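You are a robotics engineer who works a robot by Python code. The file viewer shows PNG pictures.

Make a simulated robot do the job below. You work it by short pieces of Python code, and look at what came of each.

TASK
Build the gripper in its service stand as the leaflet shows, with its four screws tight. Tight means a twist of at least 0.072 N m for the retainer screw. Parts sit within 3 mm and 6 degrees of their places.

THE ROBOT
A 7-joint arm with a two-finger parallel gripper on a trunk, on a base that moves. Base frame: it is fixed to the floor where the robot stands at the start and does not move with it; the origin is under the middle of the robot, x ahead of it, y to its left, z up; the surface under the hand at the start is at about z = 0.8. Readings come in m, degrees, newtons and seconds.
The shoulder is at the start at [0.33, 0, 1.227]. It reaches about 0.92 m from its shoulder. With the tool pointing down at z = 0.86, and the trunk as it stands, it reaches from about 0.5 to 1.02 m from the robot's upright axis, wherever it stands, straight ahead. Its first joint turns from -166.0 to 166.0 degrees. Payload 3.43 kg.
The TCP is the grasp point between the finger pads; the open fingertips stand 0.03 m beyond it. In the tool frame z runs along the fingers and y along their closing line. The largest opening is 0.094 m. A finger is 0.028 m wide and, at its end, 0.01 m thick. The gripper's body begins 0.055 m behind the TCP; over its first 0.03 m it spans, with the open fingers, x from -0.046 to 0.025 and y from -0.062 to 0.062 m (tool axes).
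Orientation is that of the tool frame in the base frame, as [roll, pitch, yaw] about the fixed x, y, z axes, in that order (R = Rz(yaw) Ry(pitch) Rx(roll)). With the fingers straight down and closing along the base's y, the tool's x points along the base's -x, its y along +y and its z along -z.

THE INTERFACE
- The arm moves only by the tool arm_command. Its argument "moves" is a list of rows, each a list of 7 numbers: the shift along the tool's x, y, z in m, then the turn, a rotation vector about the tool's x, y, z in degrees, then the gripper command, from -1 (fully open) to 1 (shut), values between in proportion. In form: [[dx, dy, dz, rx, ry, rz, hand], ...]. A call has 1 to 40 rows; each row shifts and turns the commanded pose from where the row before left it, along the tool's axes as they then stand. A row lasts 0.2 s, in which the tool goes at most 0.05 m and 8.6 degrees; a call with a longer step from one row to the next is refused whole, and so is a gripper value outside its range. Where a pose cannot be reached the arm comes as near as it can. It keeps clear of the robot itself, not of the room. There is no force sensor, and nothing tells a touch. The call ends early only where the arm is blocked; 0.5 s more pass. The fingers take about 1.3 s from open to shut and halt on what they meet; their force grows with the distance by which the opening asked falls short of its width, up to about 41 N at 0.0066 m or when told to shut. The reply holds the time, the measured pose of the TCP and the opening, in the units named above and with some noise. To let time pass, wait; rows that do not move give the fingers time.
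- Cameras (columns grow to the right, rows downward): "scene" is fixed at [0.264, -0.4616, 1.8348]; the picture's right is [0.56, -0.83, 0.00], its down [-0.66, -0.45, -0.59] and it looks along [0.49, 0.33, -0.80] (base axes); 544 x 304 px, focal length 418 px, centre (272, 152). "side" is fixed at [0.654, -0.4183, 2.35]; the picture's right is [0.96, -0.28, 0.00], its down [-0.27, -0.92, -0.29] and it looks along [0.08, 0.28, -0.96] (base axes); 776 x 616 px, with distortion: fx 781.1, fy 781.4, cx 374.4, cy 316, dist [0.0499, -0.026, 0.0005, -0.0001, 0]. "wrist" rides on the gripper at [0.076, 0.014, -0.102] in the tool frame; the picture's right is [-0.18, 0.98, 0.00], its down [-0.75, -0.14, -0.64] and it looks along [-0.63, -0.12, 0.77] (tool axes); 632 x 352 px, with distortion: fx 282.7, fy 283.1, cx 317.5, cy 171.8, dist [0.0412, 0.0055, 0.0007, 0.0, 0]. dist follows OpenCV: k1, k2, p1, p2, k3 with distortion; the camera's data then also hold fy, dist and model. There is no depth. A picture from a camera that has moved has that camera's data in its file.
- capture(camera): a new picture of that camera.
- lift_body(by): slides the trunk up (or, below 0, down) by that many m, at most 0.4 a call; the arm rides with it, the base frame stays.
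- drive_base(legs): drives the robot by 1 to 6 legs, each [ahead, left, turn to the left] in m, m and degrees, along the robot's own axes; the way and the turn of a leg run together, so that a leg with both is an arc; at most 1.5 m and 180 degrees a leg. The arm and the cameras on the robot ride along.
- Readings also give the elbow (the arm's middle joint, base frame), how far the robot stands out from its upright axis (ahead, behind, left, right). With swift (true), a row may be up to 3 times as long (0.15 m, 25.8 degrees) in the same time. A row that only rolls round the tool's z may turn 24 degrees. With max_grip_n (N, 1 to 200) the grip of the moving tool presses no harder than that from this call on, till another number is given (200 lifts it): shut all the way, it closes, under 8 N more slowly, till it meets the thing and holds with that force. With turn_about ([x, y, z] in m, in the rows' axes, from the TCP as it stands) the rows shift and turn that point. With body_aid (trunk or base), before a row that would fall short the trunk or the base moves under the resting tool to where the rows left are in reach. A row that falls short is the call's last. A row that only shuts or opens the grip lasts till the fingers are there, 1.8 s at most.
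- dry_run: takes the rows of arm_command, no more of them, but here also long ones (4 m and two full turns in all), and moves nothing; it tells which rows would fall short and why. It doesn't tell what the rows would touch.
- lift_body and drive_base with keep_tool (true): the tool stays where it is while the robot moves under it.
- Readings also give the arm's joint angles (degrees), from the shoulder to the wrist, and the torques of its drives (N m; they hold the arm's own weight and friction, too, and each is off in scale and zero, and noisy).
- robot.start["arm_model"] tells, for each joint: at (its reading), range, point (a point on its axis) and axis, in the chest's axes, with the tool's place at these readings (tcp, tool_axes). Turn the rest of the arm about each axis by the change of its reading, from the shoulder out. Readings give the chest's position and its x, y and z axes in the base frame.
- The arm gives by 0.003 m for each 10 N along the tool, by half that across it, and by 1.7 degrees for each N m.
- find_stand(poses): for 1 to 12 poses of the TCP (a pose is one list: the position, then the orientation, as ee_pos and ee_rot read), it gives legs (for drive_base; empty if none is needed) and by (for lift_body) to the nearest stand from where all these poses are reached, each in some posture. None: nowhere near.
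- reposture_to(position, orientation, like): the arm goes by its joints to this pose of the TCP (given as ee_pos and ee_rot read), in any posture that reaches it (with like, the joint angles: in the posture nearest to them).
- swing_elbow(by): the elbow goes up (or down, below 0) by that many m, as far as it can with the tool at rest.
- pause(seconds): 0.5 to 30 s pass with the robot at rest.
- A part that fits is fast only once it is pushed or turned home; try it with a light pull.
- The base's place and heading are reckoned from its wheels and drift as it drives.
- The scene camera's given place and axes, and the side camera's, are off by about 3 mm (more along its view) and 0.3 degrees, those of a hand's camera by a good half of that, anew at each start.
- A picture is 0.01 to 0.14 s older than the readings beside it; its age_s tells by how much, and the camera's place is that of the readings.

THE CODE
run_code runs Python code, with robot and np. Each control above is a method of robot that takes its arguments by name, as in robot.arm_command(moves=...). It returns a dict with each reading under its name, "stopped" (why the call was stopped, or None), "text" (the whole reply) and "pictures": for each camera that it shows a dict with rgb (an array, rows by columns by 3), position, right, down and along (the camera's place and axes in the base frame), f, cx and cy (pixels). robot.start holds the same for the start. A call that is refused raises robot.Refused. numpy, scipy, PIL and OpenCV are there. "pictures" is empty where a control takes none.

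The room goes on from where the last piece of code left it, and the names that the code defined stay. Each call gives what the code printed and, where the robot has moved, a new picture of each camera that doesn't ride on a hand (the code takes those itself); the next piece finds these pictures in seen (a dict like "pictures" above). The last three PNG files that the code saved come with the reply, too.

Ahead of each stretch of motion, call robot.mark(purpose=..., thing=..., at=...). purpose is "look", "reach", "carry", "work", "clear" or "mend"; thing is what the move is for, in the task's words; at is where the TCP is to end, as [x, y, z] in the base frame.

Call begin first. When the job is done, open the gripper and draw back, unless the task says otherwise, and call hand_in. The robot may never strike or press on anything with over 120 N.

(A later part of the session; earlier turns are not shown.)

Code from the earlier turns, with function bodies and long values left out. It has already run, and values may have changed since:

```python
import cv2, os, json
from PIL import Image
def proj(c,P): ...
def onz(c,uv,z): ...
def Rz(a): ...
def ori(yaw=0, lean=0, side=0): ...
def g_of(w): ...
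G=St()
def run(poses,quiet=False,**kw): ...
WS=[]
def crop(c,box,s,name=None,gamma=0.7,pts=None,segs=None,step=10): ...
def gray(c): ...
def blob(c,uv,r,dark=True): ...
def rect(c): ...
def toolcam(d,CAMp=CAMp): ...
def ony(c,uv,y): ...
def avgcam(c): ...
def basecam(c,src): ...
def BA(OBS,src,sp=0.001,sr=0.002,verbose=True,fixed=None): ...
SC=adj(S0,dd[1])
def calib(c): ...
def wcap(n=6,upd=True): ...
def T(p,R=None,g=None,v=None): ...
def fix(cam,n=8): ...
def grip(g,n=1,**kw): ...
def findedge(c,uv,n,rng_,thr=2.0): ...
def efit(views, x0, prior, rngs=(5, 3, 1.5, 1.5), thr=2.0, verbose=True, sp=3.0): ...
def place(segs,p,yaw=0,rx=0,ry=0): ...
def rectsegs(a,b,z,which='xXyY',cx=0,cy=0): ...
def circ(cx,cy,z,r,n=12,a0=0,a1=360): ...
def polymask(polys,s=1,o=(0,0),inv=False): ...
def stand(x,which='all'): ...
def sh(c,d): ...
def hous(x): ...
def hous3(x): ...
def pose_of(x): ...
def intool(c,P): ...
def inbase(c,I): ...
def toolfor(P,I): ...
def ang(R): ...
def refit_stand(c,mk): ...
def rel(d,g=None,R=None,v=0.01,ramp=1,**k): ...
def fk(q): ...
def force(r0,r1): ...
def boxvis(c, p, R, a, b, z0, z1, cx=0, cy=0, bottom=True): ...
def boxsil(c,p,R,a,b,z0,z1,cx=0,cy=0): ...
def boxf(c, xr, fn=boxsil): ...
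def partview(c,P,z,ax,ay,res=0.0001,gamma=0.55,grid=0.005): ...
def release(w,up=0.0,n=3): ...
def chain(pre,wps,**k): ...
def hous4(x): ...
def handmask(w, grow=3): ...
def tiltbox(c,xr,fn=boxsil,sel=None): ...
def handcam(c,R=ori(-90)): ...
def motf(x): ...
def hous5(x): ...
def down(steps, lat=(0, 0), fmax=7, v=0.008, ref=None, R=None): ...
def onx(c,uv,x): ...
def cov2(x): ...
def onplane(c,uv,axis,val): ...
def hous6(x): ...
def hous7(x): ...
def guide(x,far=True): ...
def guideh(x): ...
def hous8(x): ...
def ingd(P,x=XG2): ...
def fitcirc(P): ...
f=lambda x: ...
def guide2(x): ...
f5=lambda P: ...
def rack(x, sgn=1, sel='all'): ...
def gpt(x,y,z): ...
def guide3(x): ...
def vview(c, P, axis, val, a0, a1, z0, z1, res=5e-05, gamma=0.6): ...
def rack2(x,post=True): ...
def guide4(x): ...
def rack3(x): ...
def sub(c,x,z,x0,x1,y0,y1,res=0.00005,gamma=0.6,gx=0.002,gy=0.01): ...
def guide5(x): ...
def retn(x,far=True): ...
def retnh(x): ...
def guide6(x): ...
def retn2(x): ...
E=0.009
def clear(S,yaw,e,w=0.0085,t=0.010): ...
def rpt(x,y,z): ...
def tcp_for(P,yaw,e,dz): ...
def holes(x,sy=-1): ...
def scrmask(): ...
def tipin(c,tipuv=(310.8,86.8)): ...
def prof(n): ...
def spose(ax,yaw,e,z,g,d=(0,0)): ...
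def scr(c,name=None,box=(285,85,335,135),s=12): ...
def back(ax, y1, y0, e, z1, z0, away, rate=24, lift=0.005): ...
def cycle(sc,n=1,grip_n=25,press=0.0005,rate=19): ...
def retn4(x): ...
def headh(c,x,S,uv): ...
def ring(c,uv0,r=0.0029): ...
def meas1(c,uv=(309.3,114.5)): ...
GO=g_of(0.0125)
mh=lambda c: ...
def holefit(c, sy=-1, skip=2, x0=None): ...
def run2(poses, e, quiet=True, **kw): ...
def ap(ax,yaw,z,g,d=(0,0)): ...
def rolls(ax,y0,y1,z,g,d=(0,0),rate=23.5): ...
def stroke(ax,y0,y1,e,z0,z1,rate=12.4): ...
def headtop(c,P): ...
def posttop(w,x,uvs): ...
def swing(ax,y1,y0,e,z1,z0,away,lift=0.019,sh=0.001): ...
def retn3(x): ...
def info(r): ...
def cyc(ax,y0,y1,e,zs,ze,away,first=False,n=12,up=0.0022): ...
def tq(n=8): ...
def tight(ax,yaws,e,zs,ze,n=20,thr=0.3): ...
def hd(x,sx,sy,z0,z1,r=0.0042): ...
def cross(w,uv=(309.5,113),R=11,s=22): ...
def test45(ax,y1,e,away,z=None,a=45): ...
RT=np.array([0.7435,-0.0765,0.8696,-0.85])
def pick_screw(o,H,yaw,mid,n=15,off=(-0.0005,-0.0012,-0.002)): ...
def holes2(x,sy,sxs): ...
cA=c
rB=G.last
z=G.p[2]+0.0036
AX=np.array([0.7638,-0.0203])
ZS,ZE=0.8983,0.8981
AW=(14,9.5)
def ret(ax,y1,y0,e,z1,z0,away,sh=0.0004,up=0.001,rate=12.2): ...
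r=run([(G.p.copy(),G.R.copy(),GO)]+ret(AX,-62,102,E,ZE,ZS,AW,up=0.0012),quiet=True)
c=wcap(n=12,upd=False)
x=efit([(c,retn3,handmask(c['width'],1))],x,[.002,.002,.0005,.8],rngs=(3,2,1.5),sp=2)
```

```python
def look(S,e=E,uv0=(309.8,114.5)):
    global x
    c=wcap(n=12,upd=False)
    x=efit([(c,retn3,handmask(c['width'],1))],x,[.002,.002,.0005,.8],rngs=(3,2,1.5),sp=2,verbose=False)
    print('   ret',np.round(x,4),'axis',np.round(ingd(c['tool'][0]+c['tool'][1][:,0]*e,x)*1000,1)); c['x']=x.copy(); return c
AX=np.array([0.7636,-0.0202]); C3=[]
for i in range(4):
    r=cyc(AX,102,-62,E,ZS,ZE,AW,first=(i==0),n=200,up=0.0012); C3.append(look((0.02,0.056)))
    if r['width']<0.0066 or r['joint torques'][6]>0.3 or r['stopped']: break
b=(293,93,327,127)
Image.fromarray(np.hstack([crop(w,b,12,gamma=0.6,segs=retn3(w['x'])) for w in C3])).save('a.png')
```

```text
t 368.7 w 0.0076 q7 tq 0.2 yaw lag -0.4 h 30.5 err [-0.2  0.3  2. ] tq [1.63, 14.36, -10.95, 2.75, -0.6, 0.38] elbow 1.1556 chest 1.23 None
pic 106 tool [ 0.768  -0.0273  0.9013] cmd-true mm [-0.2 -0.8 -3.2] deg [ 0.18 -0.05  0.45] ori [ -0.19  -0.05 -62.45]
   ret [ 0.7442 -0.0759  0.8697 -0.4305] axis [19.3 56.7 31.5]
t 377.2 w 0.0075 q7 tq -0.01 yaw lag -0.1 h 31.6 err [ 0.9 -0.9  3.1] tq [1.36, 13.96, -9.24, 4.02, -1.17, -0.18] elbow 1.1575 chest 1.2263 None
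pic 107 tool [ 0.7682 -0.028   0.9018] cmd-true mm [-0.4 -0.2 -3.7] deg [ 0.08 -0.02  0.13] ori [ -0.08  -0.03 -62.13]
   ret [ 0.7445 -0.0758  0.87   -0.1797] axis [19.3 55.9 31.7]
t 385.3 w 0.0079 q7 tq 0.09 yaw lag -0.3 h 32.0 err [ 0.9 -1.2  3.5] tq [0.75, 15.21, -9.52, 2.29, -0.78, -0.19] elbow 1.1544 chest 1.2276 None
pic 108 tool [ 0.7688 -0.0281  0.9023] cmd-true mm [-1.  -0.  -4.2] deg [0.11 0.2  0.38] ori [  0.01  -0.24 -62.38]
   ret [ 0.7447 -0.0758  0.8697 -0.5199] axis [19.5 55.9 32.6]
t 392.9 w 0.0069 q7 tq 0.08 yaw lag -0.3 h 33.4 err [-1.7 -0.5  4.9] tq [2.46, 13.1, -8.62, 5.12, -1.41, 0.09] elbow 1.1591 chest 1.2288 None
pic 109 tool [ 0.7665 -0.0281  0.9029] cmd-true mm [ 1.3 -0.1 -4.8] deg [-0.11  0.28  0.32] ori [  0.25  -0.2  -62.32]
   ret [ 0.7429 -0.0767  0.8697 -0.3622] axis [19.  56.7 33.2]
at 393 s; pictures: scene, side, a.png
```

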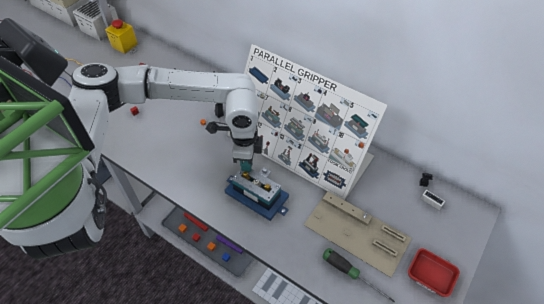

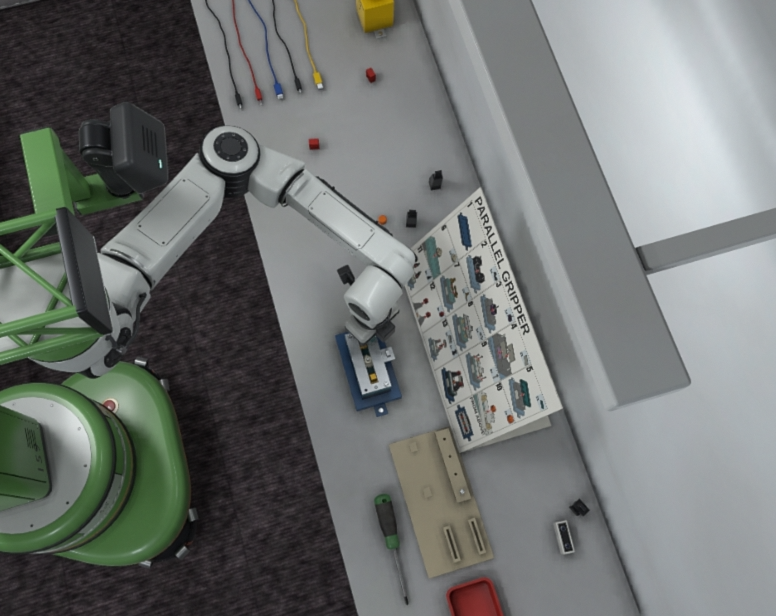

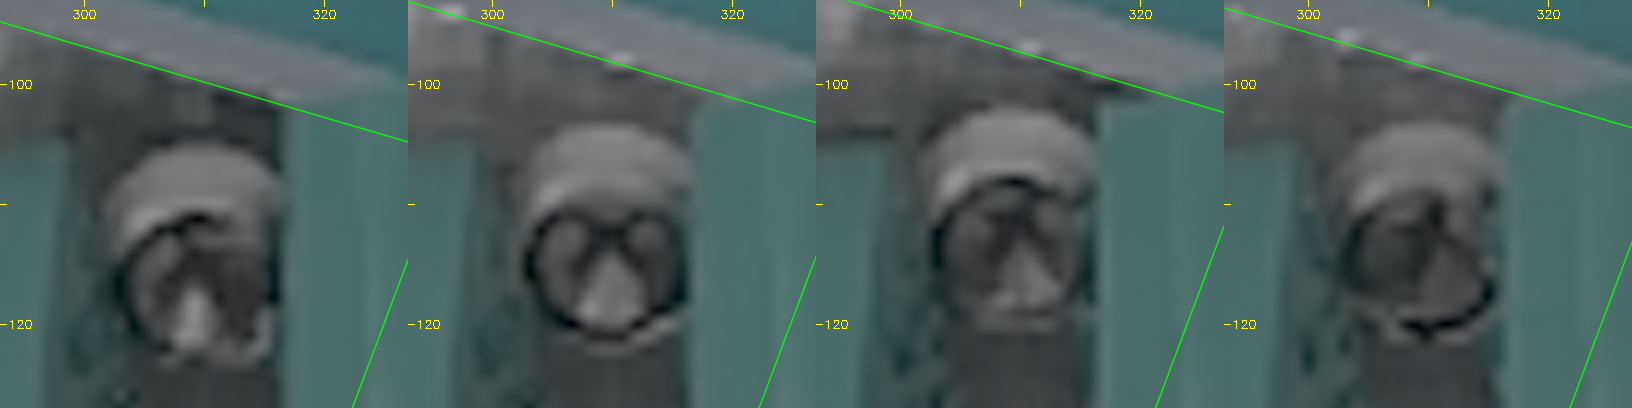

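```python
def strokes(n,S,y0,y1,away,C,e=E,ht=31.8,first=False):
    global ZS,ZE
    for i in range(n):
        if C:
            w=C[-1]; h=0.5*(ingd(w['tool'][0],w['x'])[2]+w['tool'][0][2]-RT[2])*1000; dz=np.clip((ht-h)*0.7,-1.2,1.2)/1000; ZS+=dz; ZE+=dz
        r=cyc(AX,y0,y1,e,ZS,ZE,away,first=(first and i==0),n=200,up=0.0012); C.append(look(S,e))
        if r['width']<0.0062 or r['joint torques'][6]>0.3 or r['stopped']: print('check'); break
def strip(C,name='a.png',s=10,b=(293,92,327,126)):
    Image.fromarray(np.hstack([crop(w,b,s,gamma=0.6,segs=retn3(w['x'])) for w in C])).save(name)
strokes(5,(0.02,0.056),102,-62,AW,C3); strip(C3[-5:])
```

```text
t 401.1 w 0.007 q7 tq 0.09 yaw lag -0.5 h 33.0 err [-1.9 -0.8  5.5] tq [1.96, 13.41, -7.66, 4.16, -1.4, -0.13] elbow 1.1626 chest 1.2246 None
pic 110 tool [ 0.7667 -0.0283  0.9019] cmd-true mm [ 1.2  0.1 -4.9] deg [0.02 0.15 0.48] ori [  0.06  -0.14 -62.48]
   ret [ 0.743  -0.0765  0.8692 -0.1941] axis [19.3 56.2 32.7]
t 409.1 w 0.007 q7 tq 0.08 yaw lag -0.5 h 32.2 err [-1.6 -1.2  5.2] tq [3.28, 13.12, -7.77, 3.87, -1.61, -0.18] elbow 1.1625 chest 1.2256 None
pic 111 tool [ 0.7669 -0.0286  0.9013] cmd-true mm [ 0.9  0.4 -4.8] deg [-0.11  0.19  0.5 ] ori [  0.2   -0.11 -62.5 ]
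   ret [ 0.743  -0.0766  0.8689 -0.3238] axis [19.4 56.1 32.4]
t 417.1 w 0.007 q7 tq 0.17 yaw lag -0.7 h 32.3 err [-1.8 -1.7  5.5] tq [2.45, 13.38, -8.48, 4.71, -1.49, -0.12] elbow 1.1604 chest 1.2255 None
pic 112 tool [ 0.7669 -0.029   0.9025] cmd-true mm [ 0.9  0.8 -6.1] deg [-0.26  0.25  0.64] ori [  0.37  -0.08 -62.64]
   ret [ 0.7428 -0.0769  0.8693 -0.3486] axis [19.7 56.  33.2]
t 425.4 w 0.0071 q7 tq 0.18 yaw lag -0.3 h 32.6 err [-1.7 -0.8  6.7] tq [2.69, 13.36, -9.8, 4.39, -1.5, 0.39] elbow 1.1633 chest 1.23 None
pic 113 tool [ 0.7669 -0.0278  0.9019] cmd-true mm [ 0.9 -0.4 -6.4] deg [-0.3   0.01  0.33] ori [  0.27   0.15 -62.33]
   ret [ 0.7432 -0.0771  0.8698 -0.2222] axis [19.3 57.3 32.2]
t 433.2 w 0.0075 q7 tq 0.09 yaw lag -0.4 h 30.7 err [-2.2 -0.3  5.1] tq [3.1, 12.95, -7.68, 4.68, -1.5, -0.17] elbow 1.1654 chest 1.2244 None
pic 114 tool [ 0.7662 -0.0281  0.901 ] cmd-true mm [ 1.6 -0.1 -5.8] deg [-0.03  0.4   0.43] ori [  0.24  -0.34 -62.43]
   ret [ 0.7425 -0.0764  0.8692 -0.3802] axis [19.1 56.4 31.8]
at 433 s; pictures: scene, side, a.png
```

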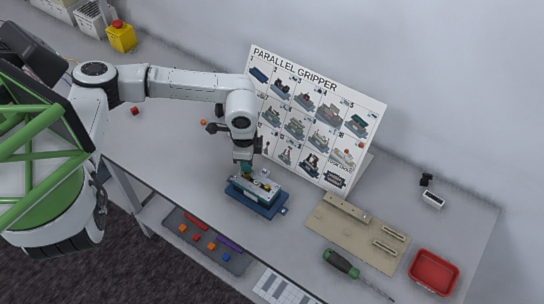

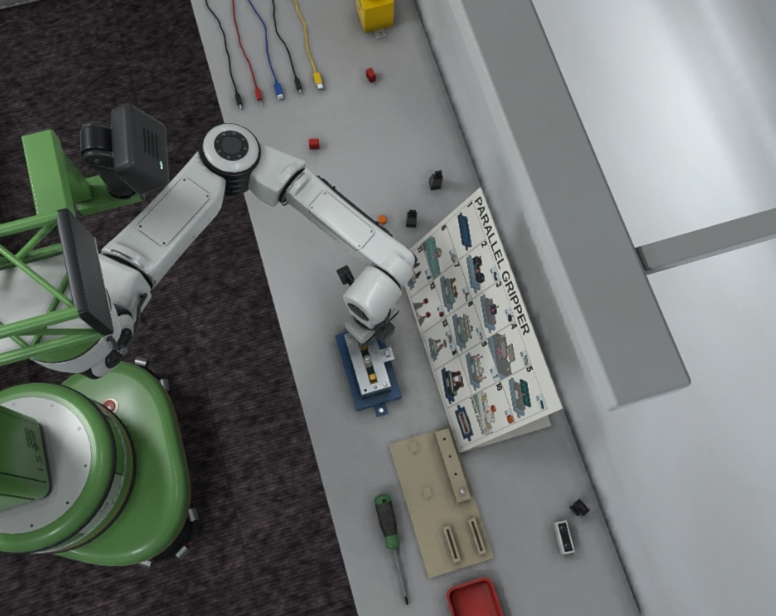

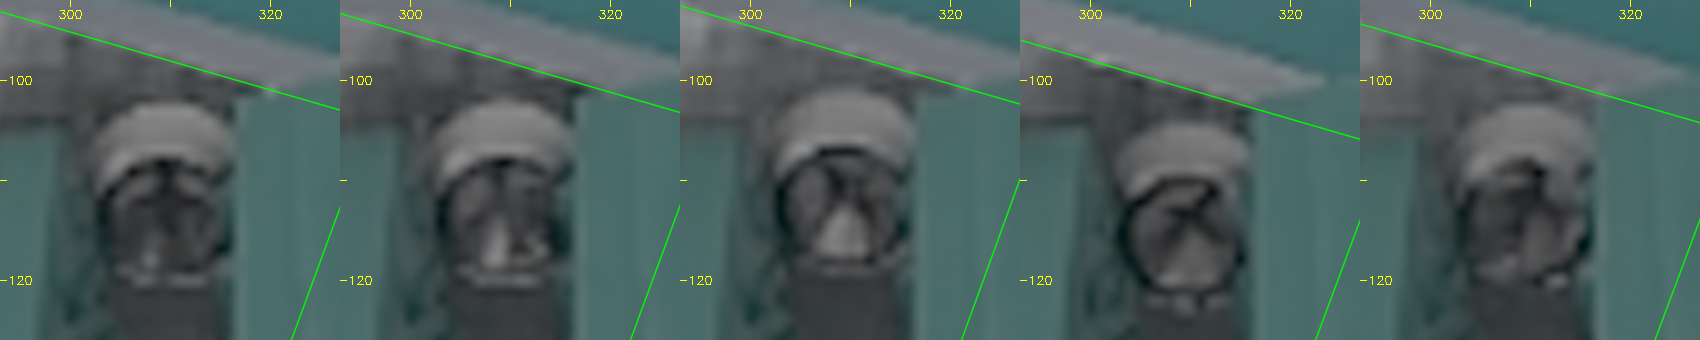

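```python
AX=np.array([0.7627,-0.0204])
def crosses(C,name='b.png',s=14):
    A=[]
    for w in C:
        # centre: the head's top ring, from the retainer's fit
        S=min([(sx*0.02,sy*0.056) for sx in(-1,1) for sy in(-1,1)],key=lambda S:np.linalg.norm(ingd(w['tool'][0],w['x'])[:2]-S))
        uv=proj(w,[w['x'][:3]+Rz(w['x'][3])@[S[0],S[1],0.0042]])[0]; A.append(cross(w,np.round(uv),s=s))
    Image.fromarray(np.hstack(A)).save(name)
strokes(2,(0.02,0.056),102,-62,AW,C3); strip(C3[-5:]); crosses(C3[-5:])
```

```text
t 441.0 w 0.0073 q7 tq 0.11 yaw lag -0.3 h 32.3 err [-2.6 -0.3  6.6] tq [2.79, 12.93, -8.93, 4.08, -1.94, -0.24] elbow 1.1665 chest 1.2264 None
pic 115 tool [ 0.7649 -0.028   0.902 ] cmd-true mm [ 2.  -0.3 -6.7] deg [-0.11  0.26  0.35] ori [  0.24  -0.17 -62.35]
   ret [ 0.7413 -0.0775  0.8694 -0.4905] axis [18.9 57.6 32.5]
t 448.9 w 0.0068 q7 tq 0.11 yaw lag -0.2 h 32.2 err [-3.1  0.1  6.9] tq [4.36, 12.29, -8.29, 5.53, -2.15, 0.09] elbow 1.168 chest 1.225 None
pic 116 tool [ 0.7643 -0.0269  0.9016] cmd-true mm [ 2.6 -1.4 -6.7] deg [-0.32  0.51  0.17] ori [  0.57  -0.29 -62.17]
   ret [ 0.7414 -0.0765  0.8695 -0.4259] axis [18.2 57.7 32.1]
at 449 s; pictures: scene, side, a.png, b.png
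```

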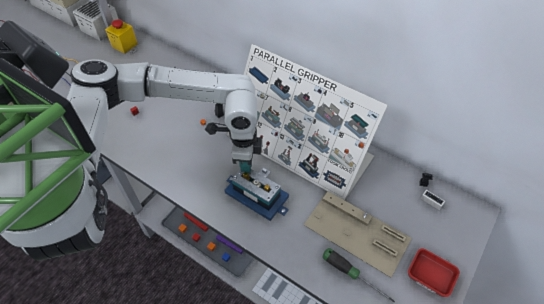

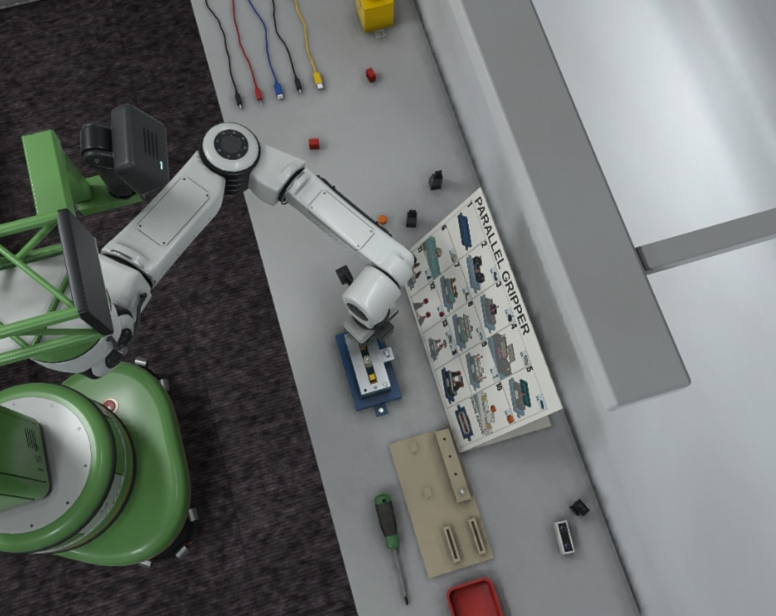

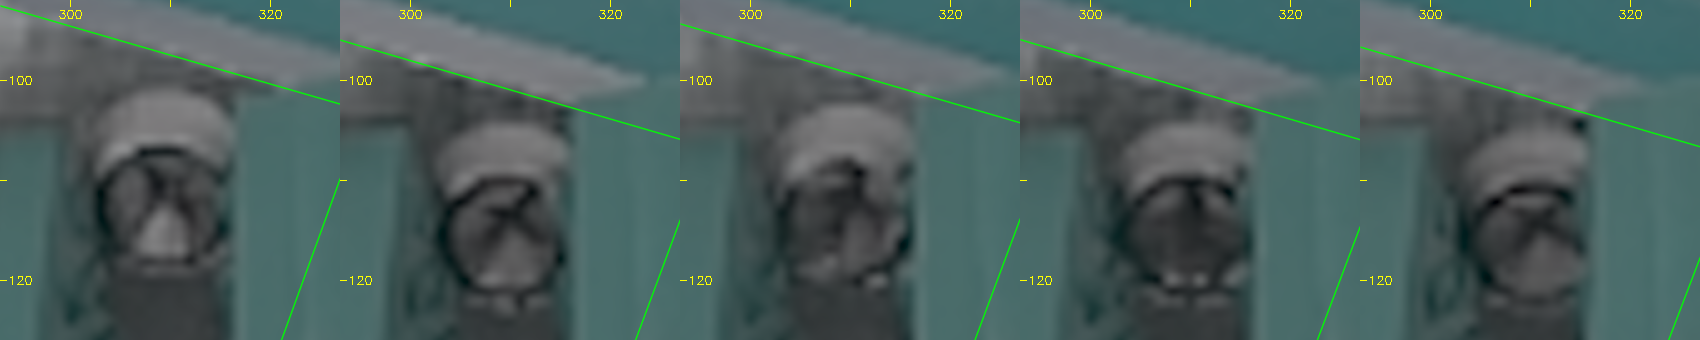

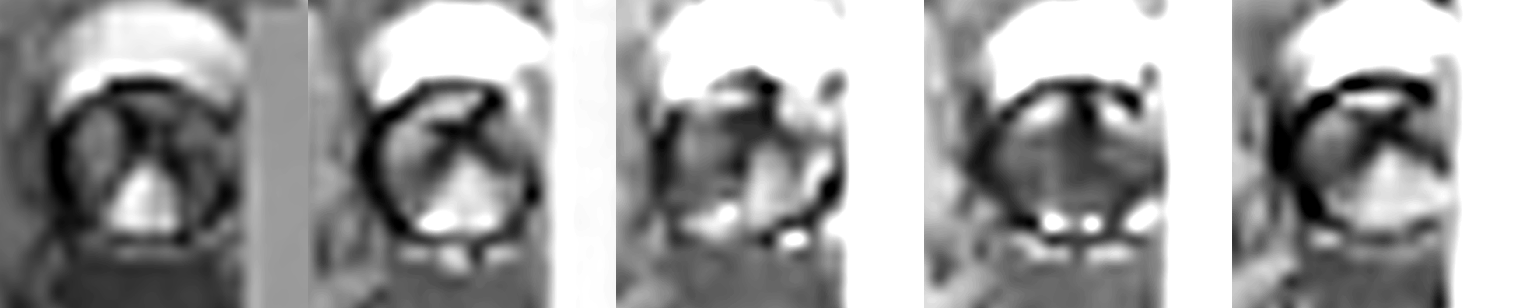

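```python
for l in G.log[-16:]:
    r=l[3]; print(r['time'],r['robot x, y, heading'],r['chest position'],np.round((np.array(r['ee_pos'])-l[0])*1000,1))
print(force(G.log[-11][3],G.last))
s=fix('side')
def shift(a,b,box):
    x0,y0,x1,y1=box; A=gray(a)[y0:y1,x0:x1].astype(np.float32); B=gray(b)[y0:y1,x0:x1].astype(np.float32)
    M=np.eye(2,3,dtype=np.float32)
    try: cc,M=cv2.findTransformECC(A,B,M,cv2.MOTION_TRANSLATION,(3,100,1e-6),None,1)
    except Exception as e: return None
    return np.round(M[:,2],2),round(cc,3)
print('stand ear',shift(SC,s,(352,400,402,422)),'board',shift(SC,s,(420,560,450,585)),'base',shift(SC,s,(150,470,205,570)))
Image.fromarray(np.hstack([crop(w,(320,310,420,430),6) for w in(SC,s)])).save('a.png')
Image.fromarray(np.hstack([crop(w,(200,0,420,130),4) for w in(WS[106],WS[116])])).save('b.png')
```

```text
355.0 [0.0017, 0.0062, 0.0] [0.3294, 0.0013, 1.2253] [ 1.4 -1.1  2.6]
356.1 [0.0017, 0.0062, 0.0] [0.3292, 0.0014, 1.2253] [-0.2 -0.9  3. ]
356.9 [0.0017, 0.0062, 0.0] [0.3304, -0.0005, 1.2274] [-0.2 -0.7  8.1]
360.7 [0.0017, 0.0062, 0.0] [0.3301, -0.0006, 1.2276] [ 0.1 -1.7  4.5]
364.5 [0.0017, 0.0062, 0.0] [0.3309, 0.0011, 1.2264] [ 0.6 -0.9  3.7]
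368.7 [0.0017, 0.0062, 0.0] [0.3301, 0.0008, 1.23] [-0.2  0.3  2. ]
377.2 [0.0017, 0.0062, 0.0] [0.3305, 0.001, 1.2263] [ 0.9 -0.9  3.1]
385.3 [0.0017, 0.0062, 0.0] [0.3302, -0.0003, 1.2276] [ 0.9 -1.2  3.5]
392.9 [0.0017, 0.0062, 0.0] [0.33, 0.0001, 1.2288] [-1.7 -0.5  4.9]
401.1 [0.0017, 0.0062, 0.0] [0.3302, -0.0006, 1.2246] [-1.9 -0.8  5.5]
409.1 [0.0017, 0.0062, 0.0] [0.3299, -0.001, 1.2256] [-1.6 -1.2  5.2]
417.1 [0.0017, 0.0062, 0.0] [0.33, -0.0009, 1.2255] [-1.8 -1.7  5.5]
425.4 [0.0017, 0.0062, 0.0] [0.3309, 0.0009, 1.23] [-1.7 -0.8  6.7]
433.2 [0.0017, 0.0062, 0.0] [0.3302, 0.0006, 1.2244] [-2.2 -0.3  5.1]
441.0 [0.0017, 0.0062, 0.0] [0.3308, 0.0001, 1.2264] [-2.6 -0.3  6.6]
448.9 [0.0017, 0.0062, 0.0] [0.3303, 0.0001, 1.225] [-3.1  0.1  6.9]
[7.5 4.  1.9]
stand ear (array([-0.08, -0.13], dtype=float32), 0.948) board (array([0.02, 0.03], dtype=float32), 0.951) base (array([0.01, 0.02], dtype=float32), 1.0)
at 449 s; pictures: a.png, b.png
```

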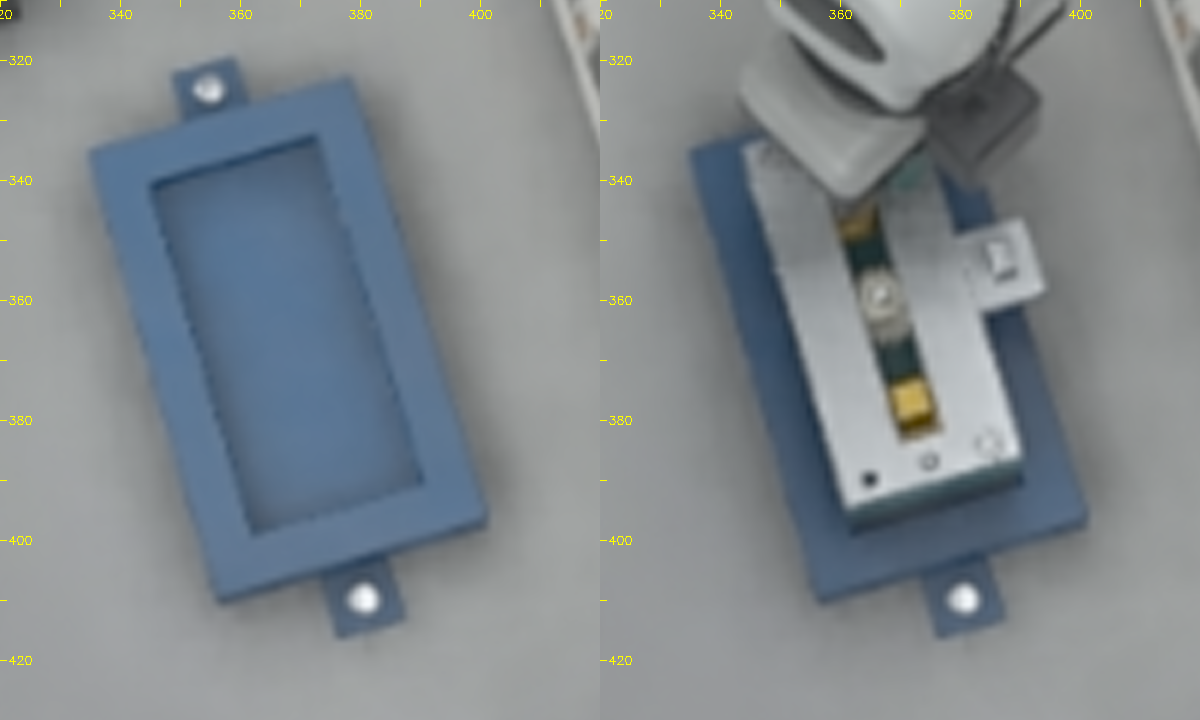

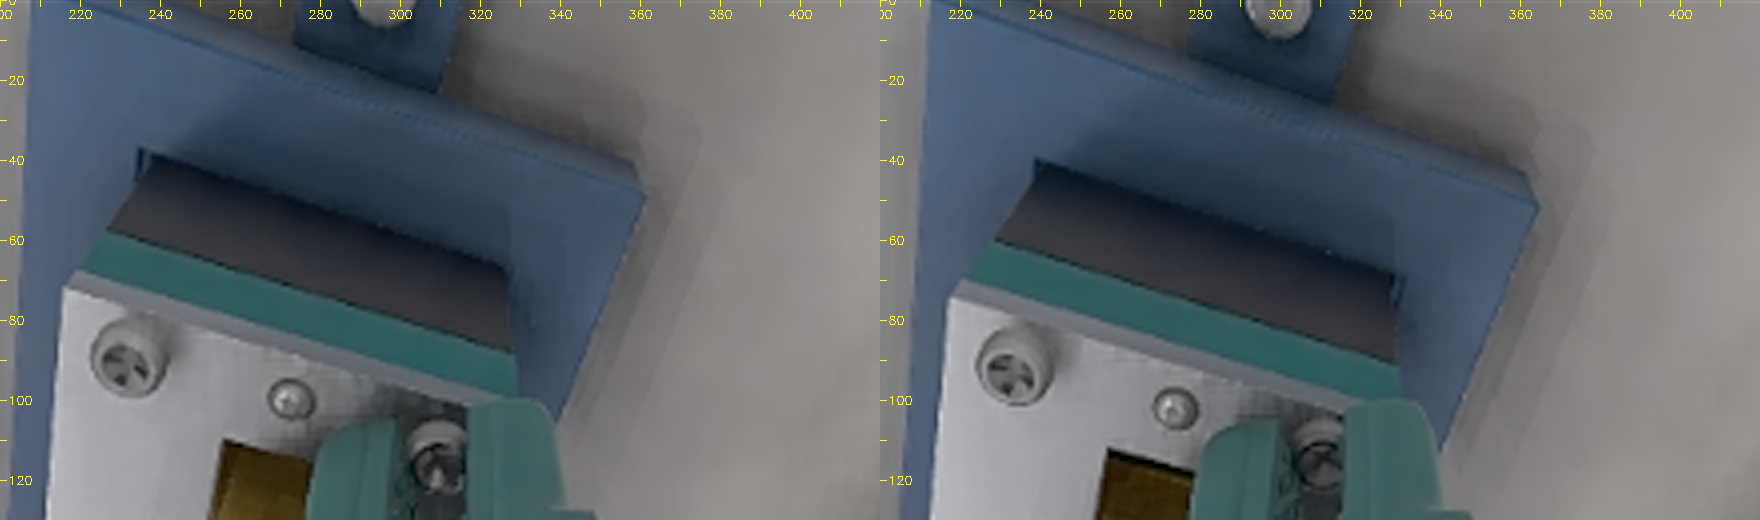

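```python
AX=np.array([0.7675,-0.0203]); z=G.p[2]; p0=G.p.copy(); p1=spose(AX,-62,E,z,1)[0]
ps=[(p0+(p1-p0)*s,G.R.copy(),1) for s in(0.5,1)]+[(p1,G.R.copy(),GO)]+ret(AX,-62,-17,E,z,z,AW,up=0.0005,sh=0)
r=run(ps,quiet=True); info(r); c=look(None)
crop(c,(250,70,370,150),8,'a.png',gamma=0.6,segs=np.concatenate([hd(x,1,1,0,0.004),retn3(x)]))
```

```text
t 451.4 w 0.0118 q7 tq 0.1 yaw lag -0.1 h 31.0 err [-3.8 -1.4  5.7] tq [1.86, 14.18, -8.57, 3.52, -0.82, -0.28] elbow 1.1529 chest 1.2266 None
pic 117 tool [ 0.7728 -0.0238  0.9009] cmd-true mm [ 3.3  0.9 -6.1] deg [-0.07  0.06  0.1 ] ori [  0.08  -0.05 -17.1 ]
   ret [ 0.7427 -0.0757  0.8697  0.1063] axis [21.6 54.5 31.2]
at 451 s; pictures: scene, side, a.png
```

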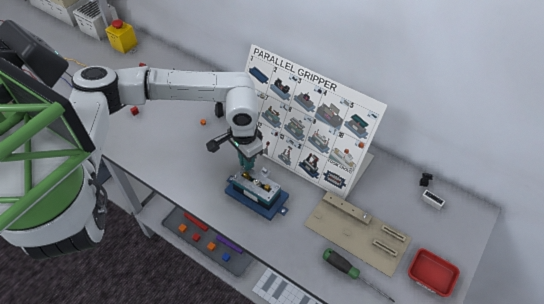

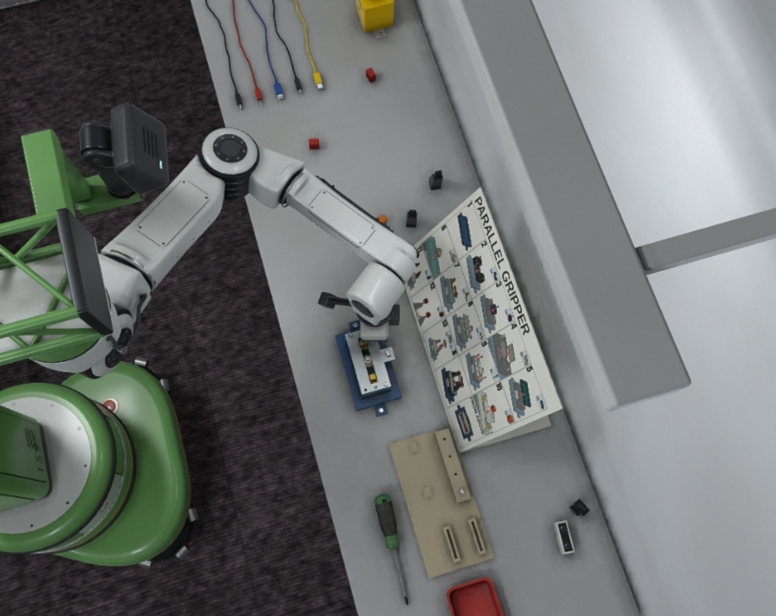

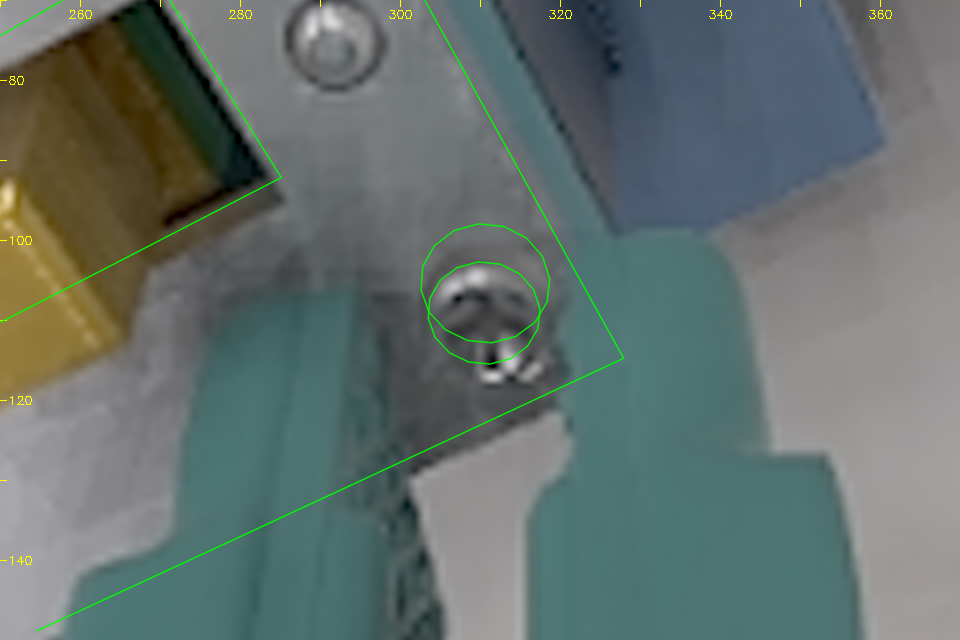

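```python
o=onz(handcam(c),[(310.7,111.7)],-0.0272)[0]; print('head in hand',o)
d=c['tool'][1]@ori(-90).T@np.array([o[0]+0.0003,o[1]-E,0]); print(d)
AX=AX+d[:2]; z=G.p[2]+0.0006
def slowend(ax,y0,y1,e,z):
    return stroke(ax,y0,y1+7,e,z,z,rate=10)+[spose(ax,y1+a,e,z,1) for a in(4,2.2,1.1,0.4,0)]
r=run([spose(AX,-17,E,z,GO),spose(AX,-17,E,z,1)]+slowend(AX,-17,-62,E,z),quiet=True,max_grip_n=200); info(r)
x=np.array([0.7435,-0.0765,0.8695,-0.4]); C3.append(look(None)); strip(C3[-4:],s=12); crosses(C3[-4:],s=18)
```

```text
head in hand [ 0.0007  0.0096 -0.0272]
[-0.0003  0.0012  0.    ]
t 454.9 w 0.0002 q7 tq 0.14 yaw lag -0.3 h 32.9 err [-3.5 -1.8  7. ] tq [1.29, 13.59, -8.13, 2.09, -0.39, -0.03] elbow 1.169 chest 1.2278 None
pic 118 tool [ 0.7678 -0.0288  0.9028] cmd-true mm [ 3.6  1.7 -7.3] deg [-0.02  0.07  0.28] ori [  0.05  -0.05 -62.28]
   ret [ 0.7435 -0.0757  0.8695 -0.7708] axis [19.4 55.1 33.3]
at 455 s; pictures: scene, side, a.png, b.png
```

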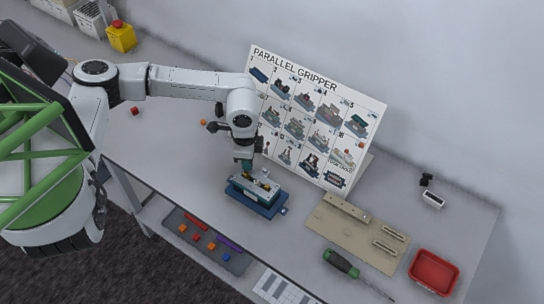

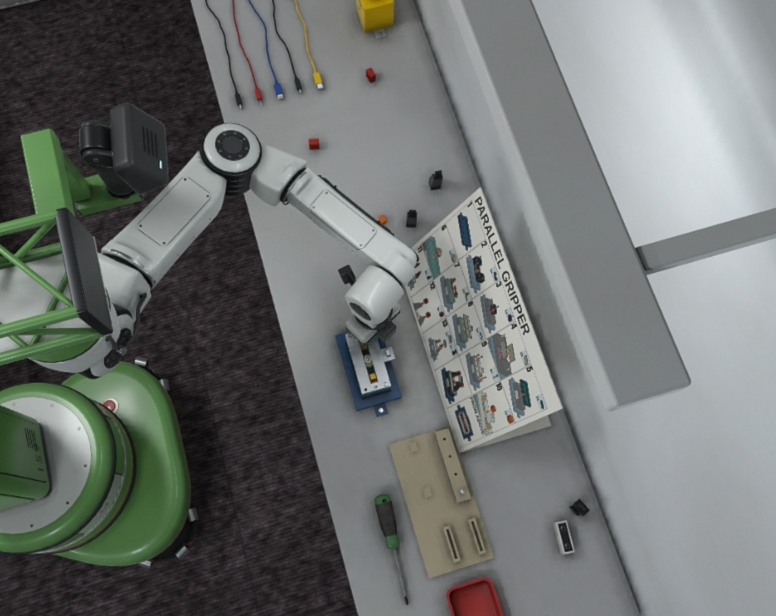

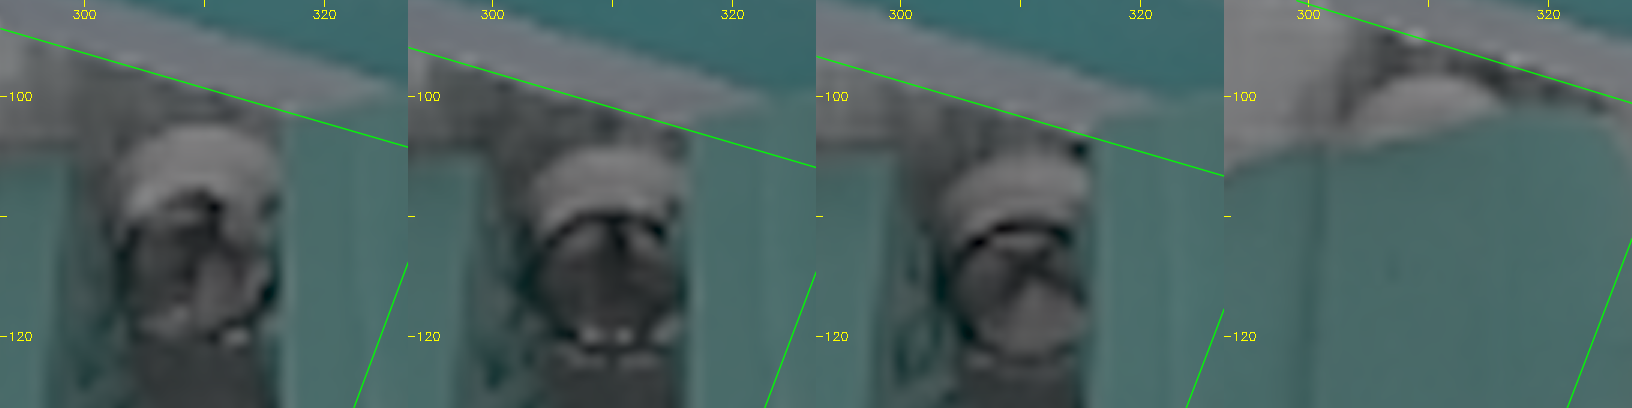

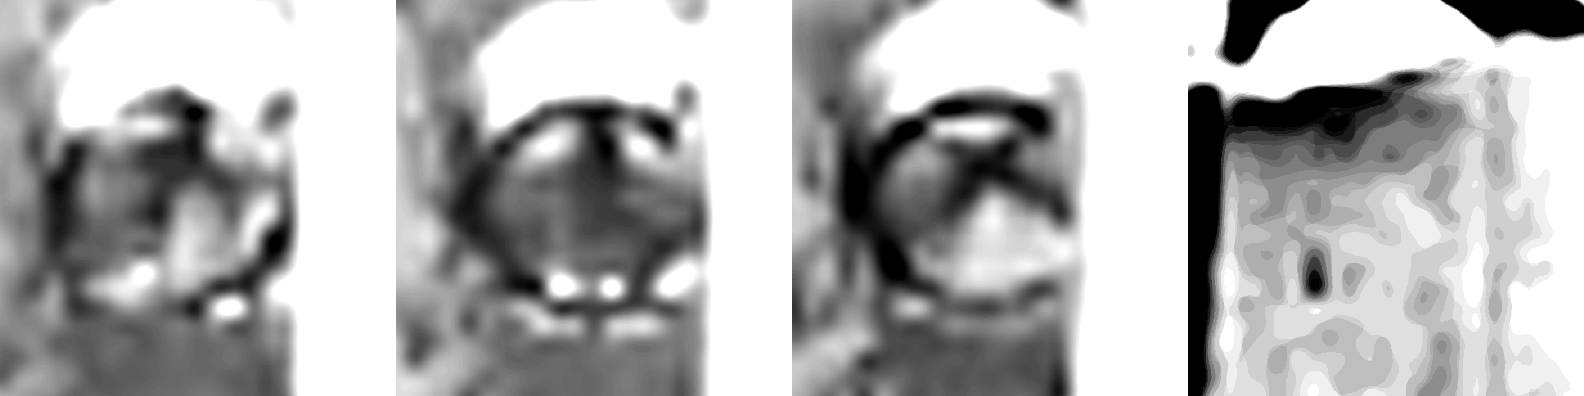

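```python
AX=AX+[0.0004,0.0008]; z=G.p[2]-0.0021
ps=[(G.p.copy(),G.R.copy(),GO)]+ret(AX,-62,-17,E,z,z,AW,up=0.0008,sh=0)
r=run(ps,quiet=True); info(r); c=wcap(n=12,upd=False); print('h',(c['tool'][0][2]-RT[2])*1000)
Image.fromarray(np.hstack([crop(w,(285,90,335,135),12,gamma=0.6) for w in(WS[117],c)])).save('a.png')
```

```text
t 456.9 w 0.0129 q7 tq 0.13 yaw lag -0.2 h 30.3 err [-3.3 -0.3  6.5] tq [0.4, 14.04, -8.73, 3.19, -0.79, -0.16] elbow 1.153 chest 1.2276 None
pic 119 tool [ 0.7729 -0.0218  0.8998] cmd-true mm [ 3.3  0.9 -6.4] deg [-0.   -0.2   0.22] ori [ -0.03   0.19 -17.22]
h 30.20069146019855
at 457 s; pictures: scene, side, a.png
```

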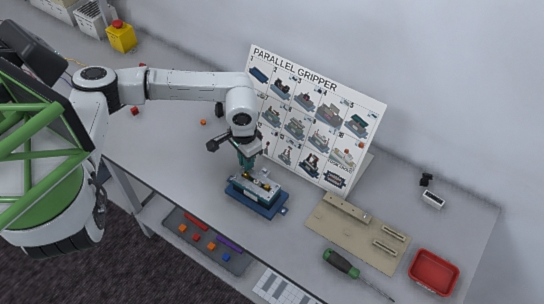

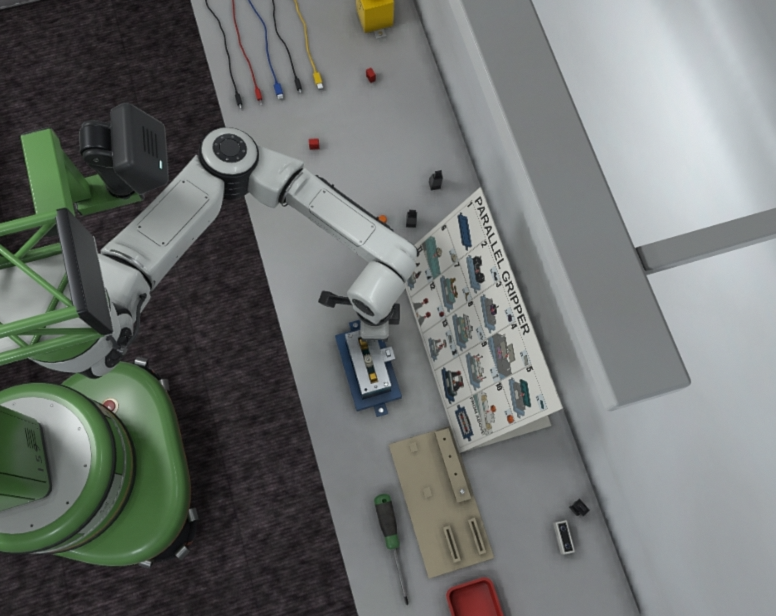

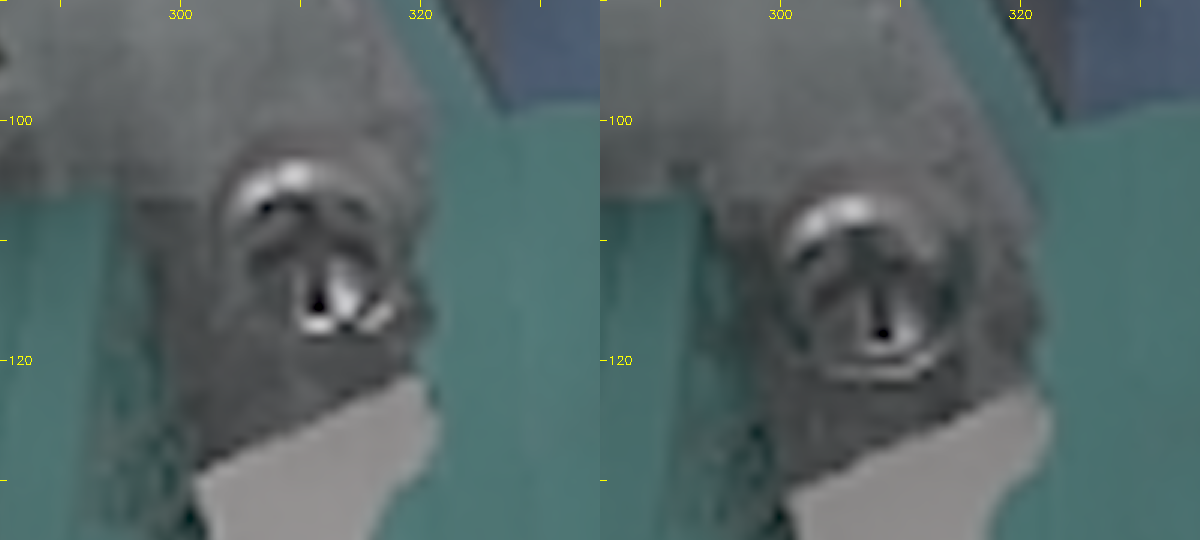

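```python
AX=AX+[-0.0003,-0.0007]; z=G.p[2]+0.0001
r=run([spose(AX,-17,E,z,GO),spose(AX,-17,E,z,1)]+slowend(AX,-17,-62,E,z),quiet=True,max_grip_n=200); info(r)
C3[-1]=look(None); strip(C3[-4:],s=12); crosses(C3[-4:],s=18)
```

```text
t 460.1 w 0.0075 q7 tq 0.19 yaw lag -0.2 h 30.6 err [-3.7 -2.4  6.7] tq [0.94, 14.02, -8.61, 2.37, -0.8, -0.05] elbow 1.1696 chest 1.2301 None
pic 120 tool [ 0.7683 -0.029   0.9004] cmd-true mm [ 3.2  2.  -6.9] deg [-0.06 -0.01  0.23] ori [  0.05   0.04 -62.23]
   ret [ 0.7433 -0.0758  0.8703 -0.7708] axis [20.1 55.  30.1]
at 460 s; pictures: scene, side, a.png, b.png
```

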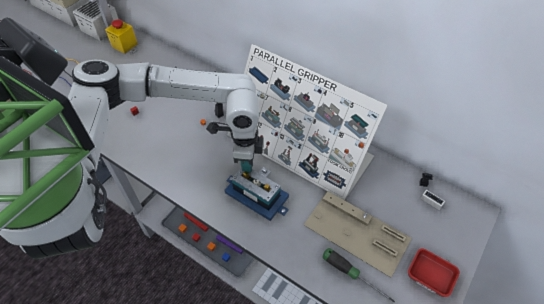

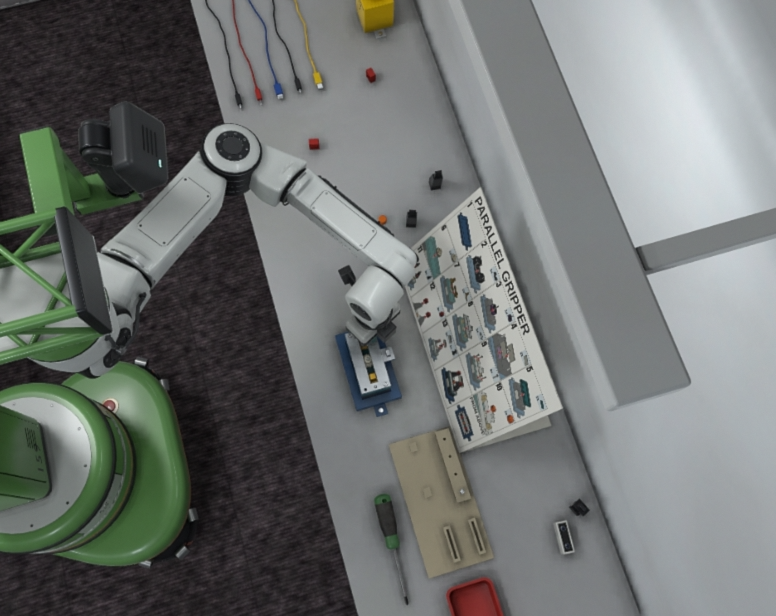

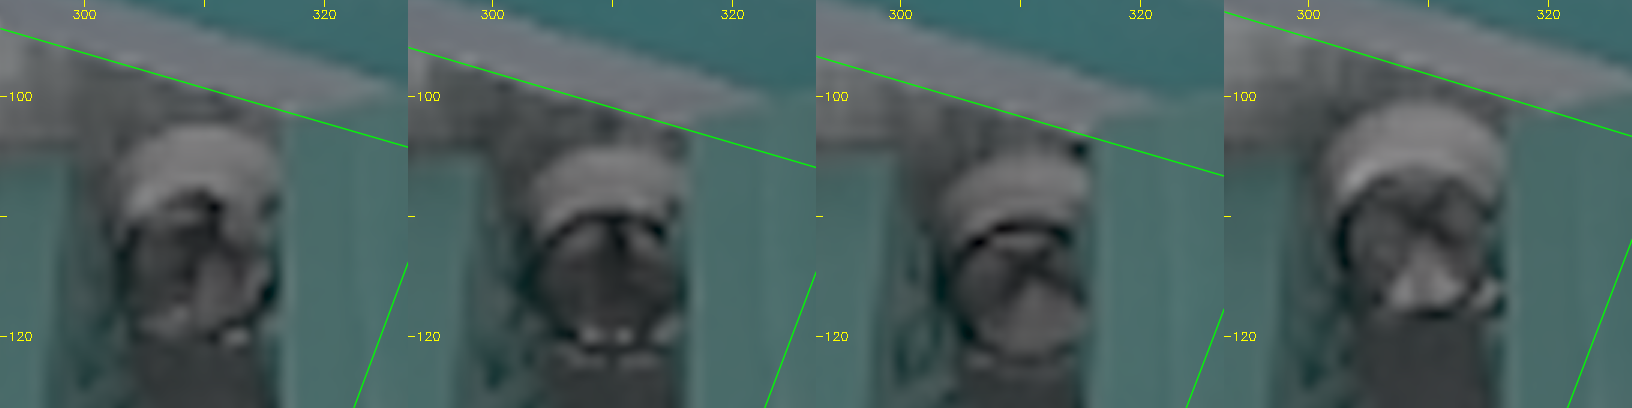

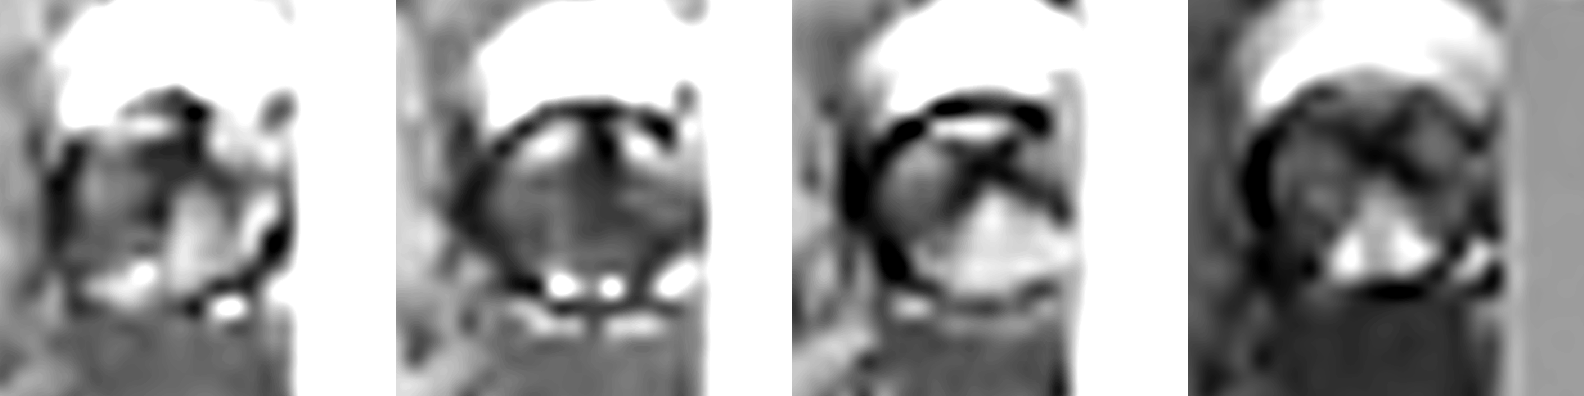

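```python
s4=np.array([0.8456,-0.3638,0.835])
G.off=np.array([0.0036,0.0018,-0.007]); G.Roff=np.eye(3)
p0=G.p.copy()
robot.mark(purpose='reach',thing='screw',at=[0.8456,-0.3728,0.861])
pre=[(p0,G.R.copy(),GO)]
hov=s4+[0,-E,0.026+0.016]
wps=[(p0+[0,0,0.012],None,GO,0.01),(p0+[0.002,-0.003,0.04],None,GO,0.02),T([0.805,-0.20,0.945],ori(-78),g_of(0.022)),T(hov+[0,0.005,0.03],ori(-90),g_of(0.022)),T(hov,ori(-90),g_of(0.022),0.015)]
r=run(chain(pre,wps,w=8.2))
c=wcap(n=10)
u=proj(c,[s4])[0]; o=onz(c,[headtop(c,s4)],0.835)[0]; print(u,o)
crop(c,(u[0]-60,u[1]-50,u[0]+60,u[1]+50),7,'a.png',pts=[o])
```

```text
t 464.1 pos [ 0.8434 -0.3737  0.8757] err mm [-5.8 -2.7  5.7] rot err [-0.1  0.  -0.3] w 0.0223 stop None
   q [9.0, 78.5, 94.7, 45.2, -85.1, -78.4, 35.1] tq [0.25, 18.85, -6.25, 2.72, -0.68, -0.18, 0.13]
pic 121 tool [ 0.8446 -0.3732  0.8758] cmd-true mm [ 4.6  2.2 -5.8] deg [0.12 0.16 0.32] ori [  0.03  -0.22 -90.32]
[311.3979  99.9973] [ 0.8458 -0.3629  0.835 ]
at 464 s; pictures: scene, side, a.png
```

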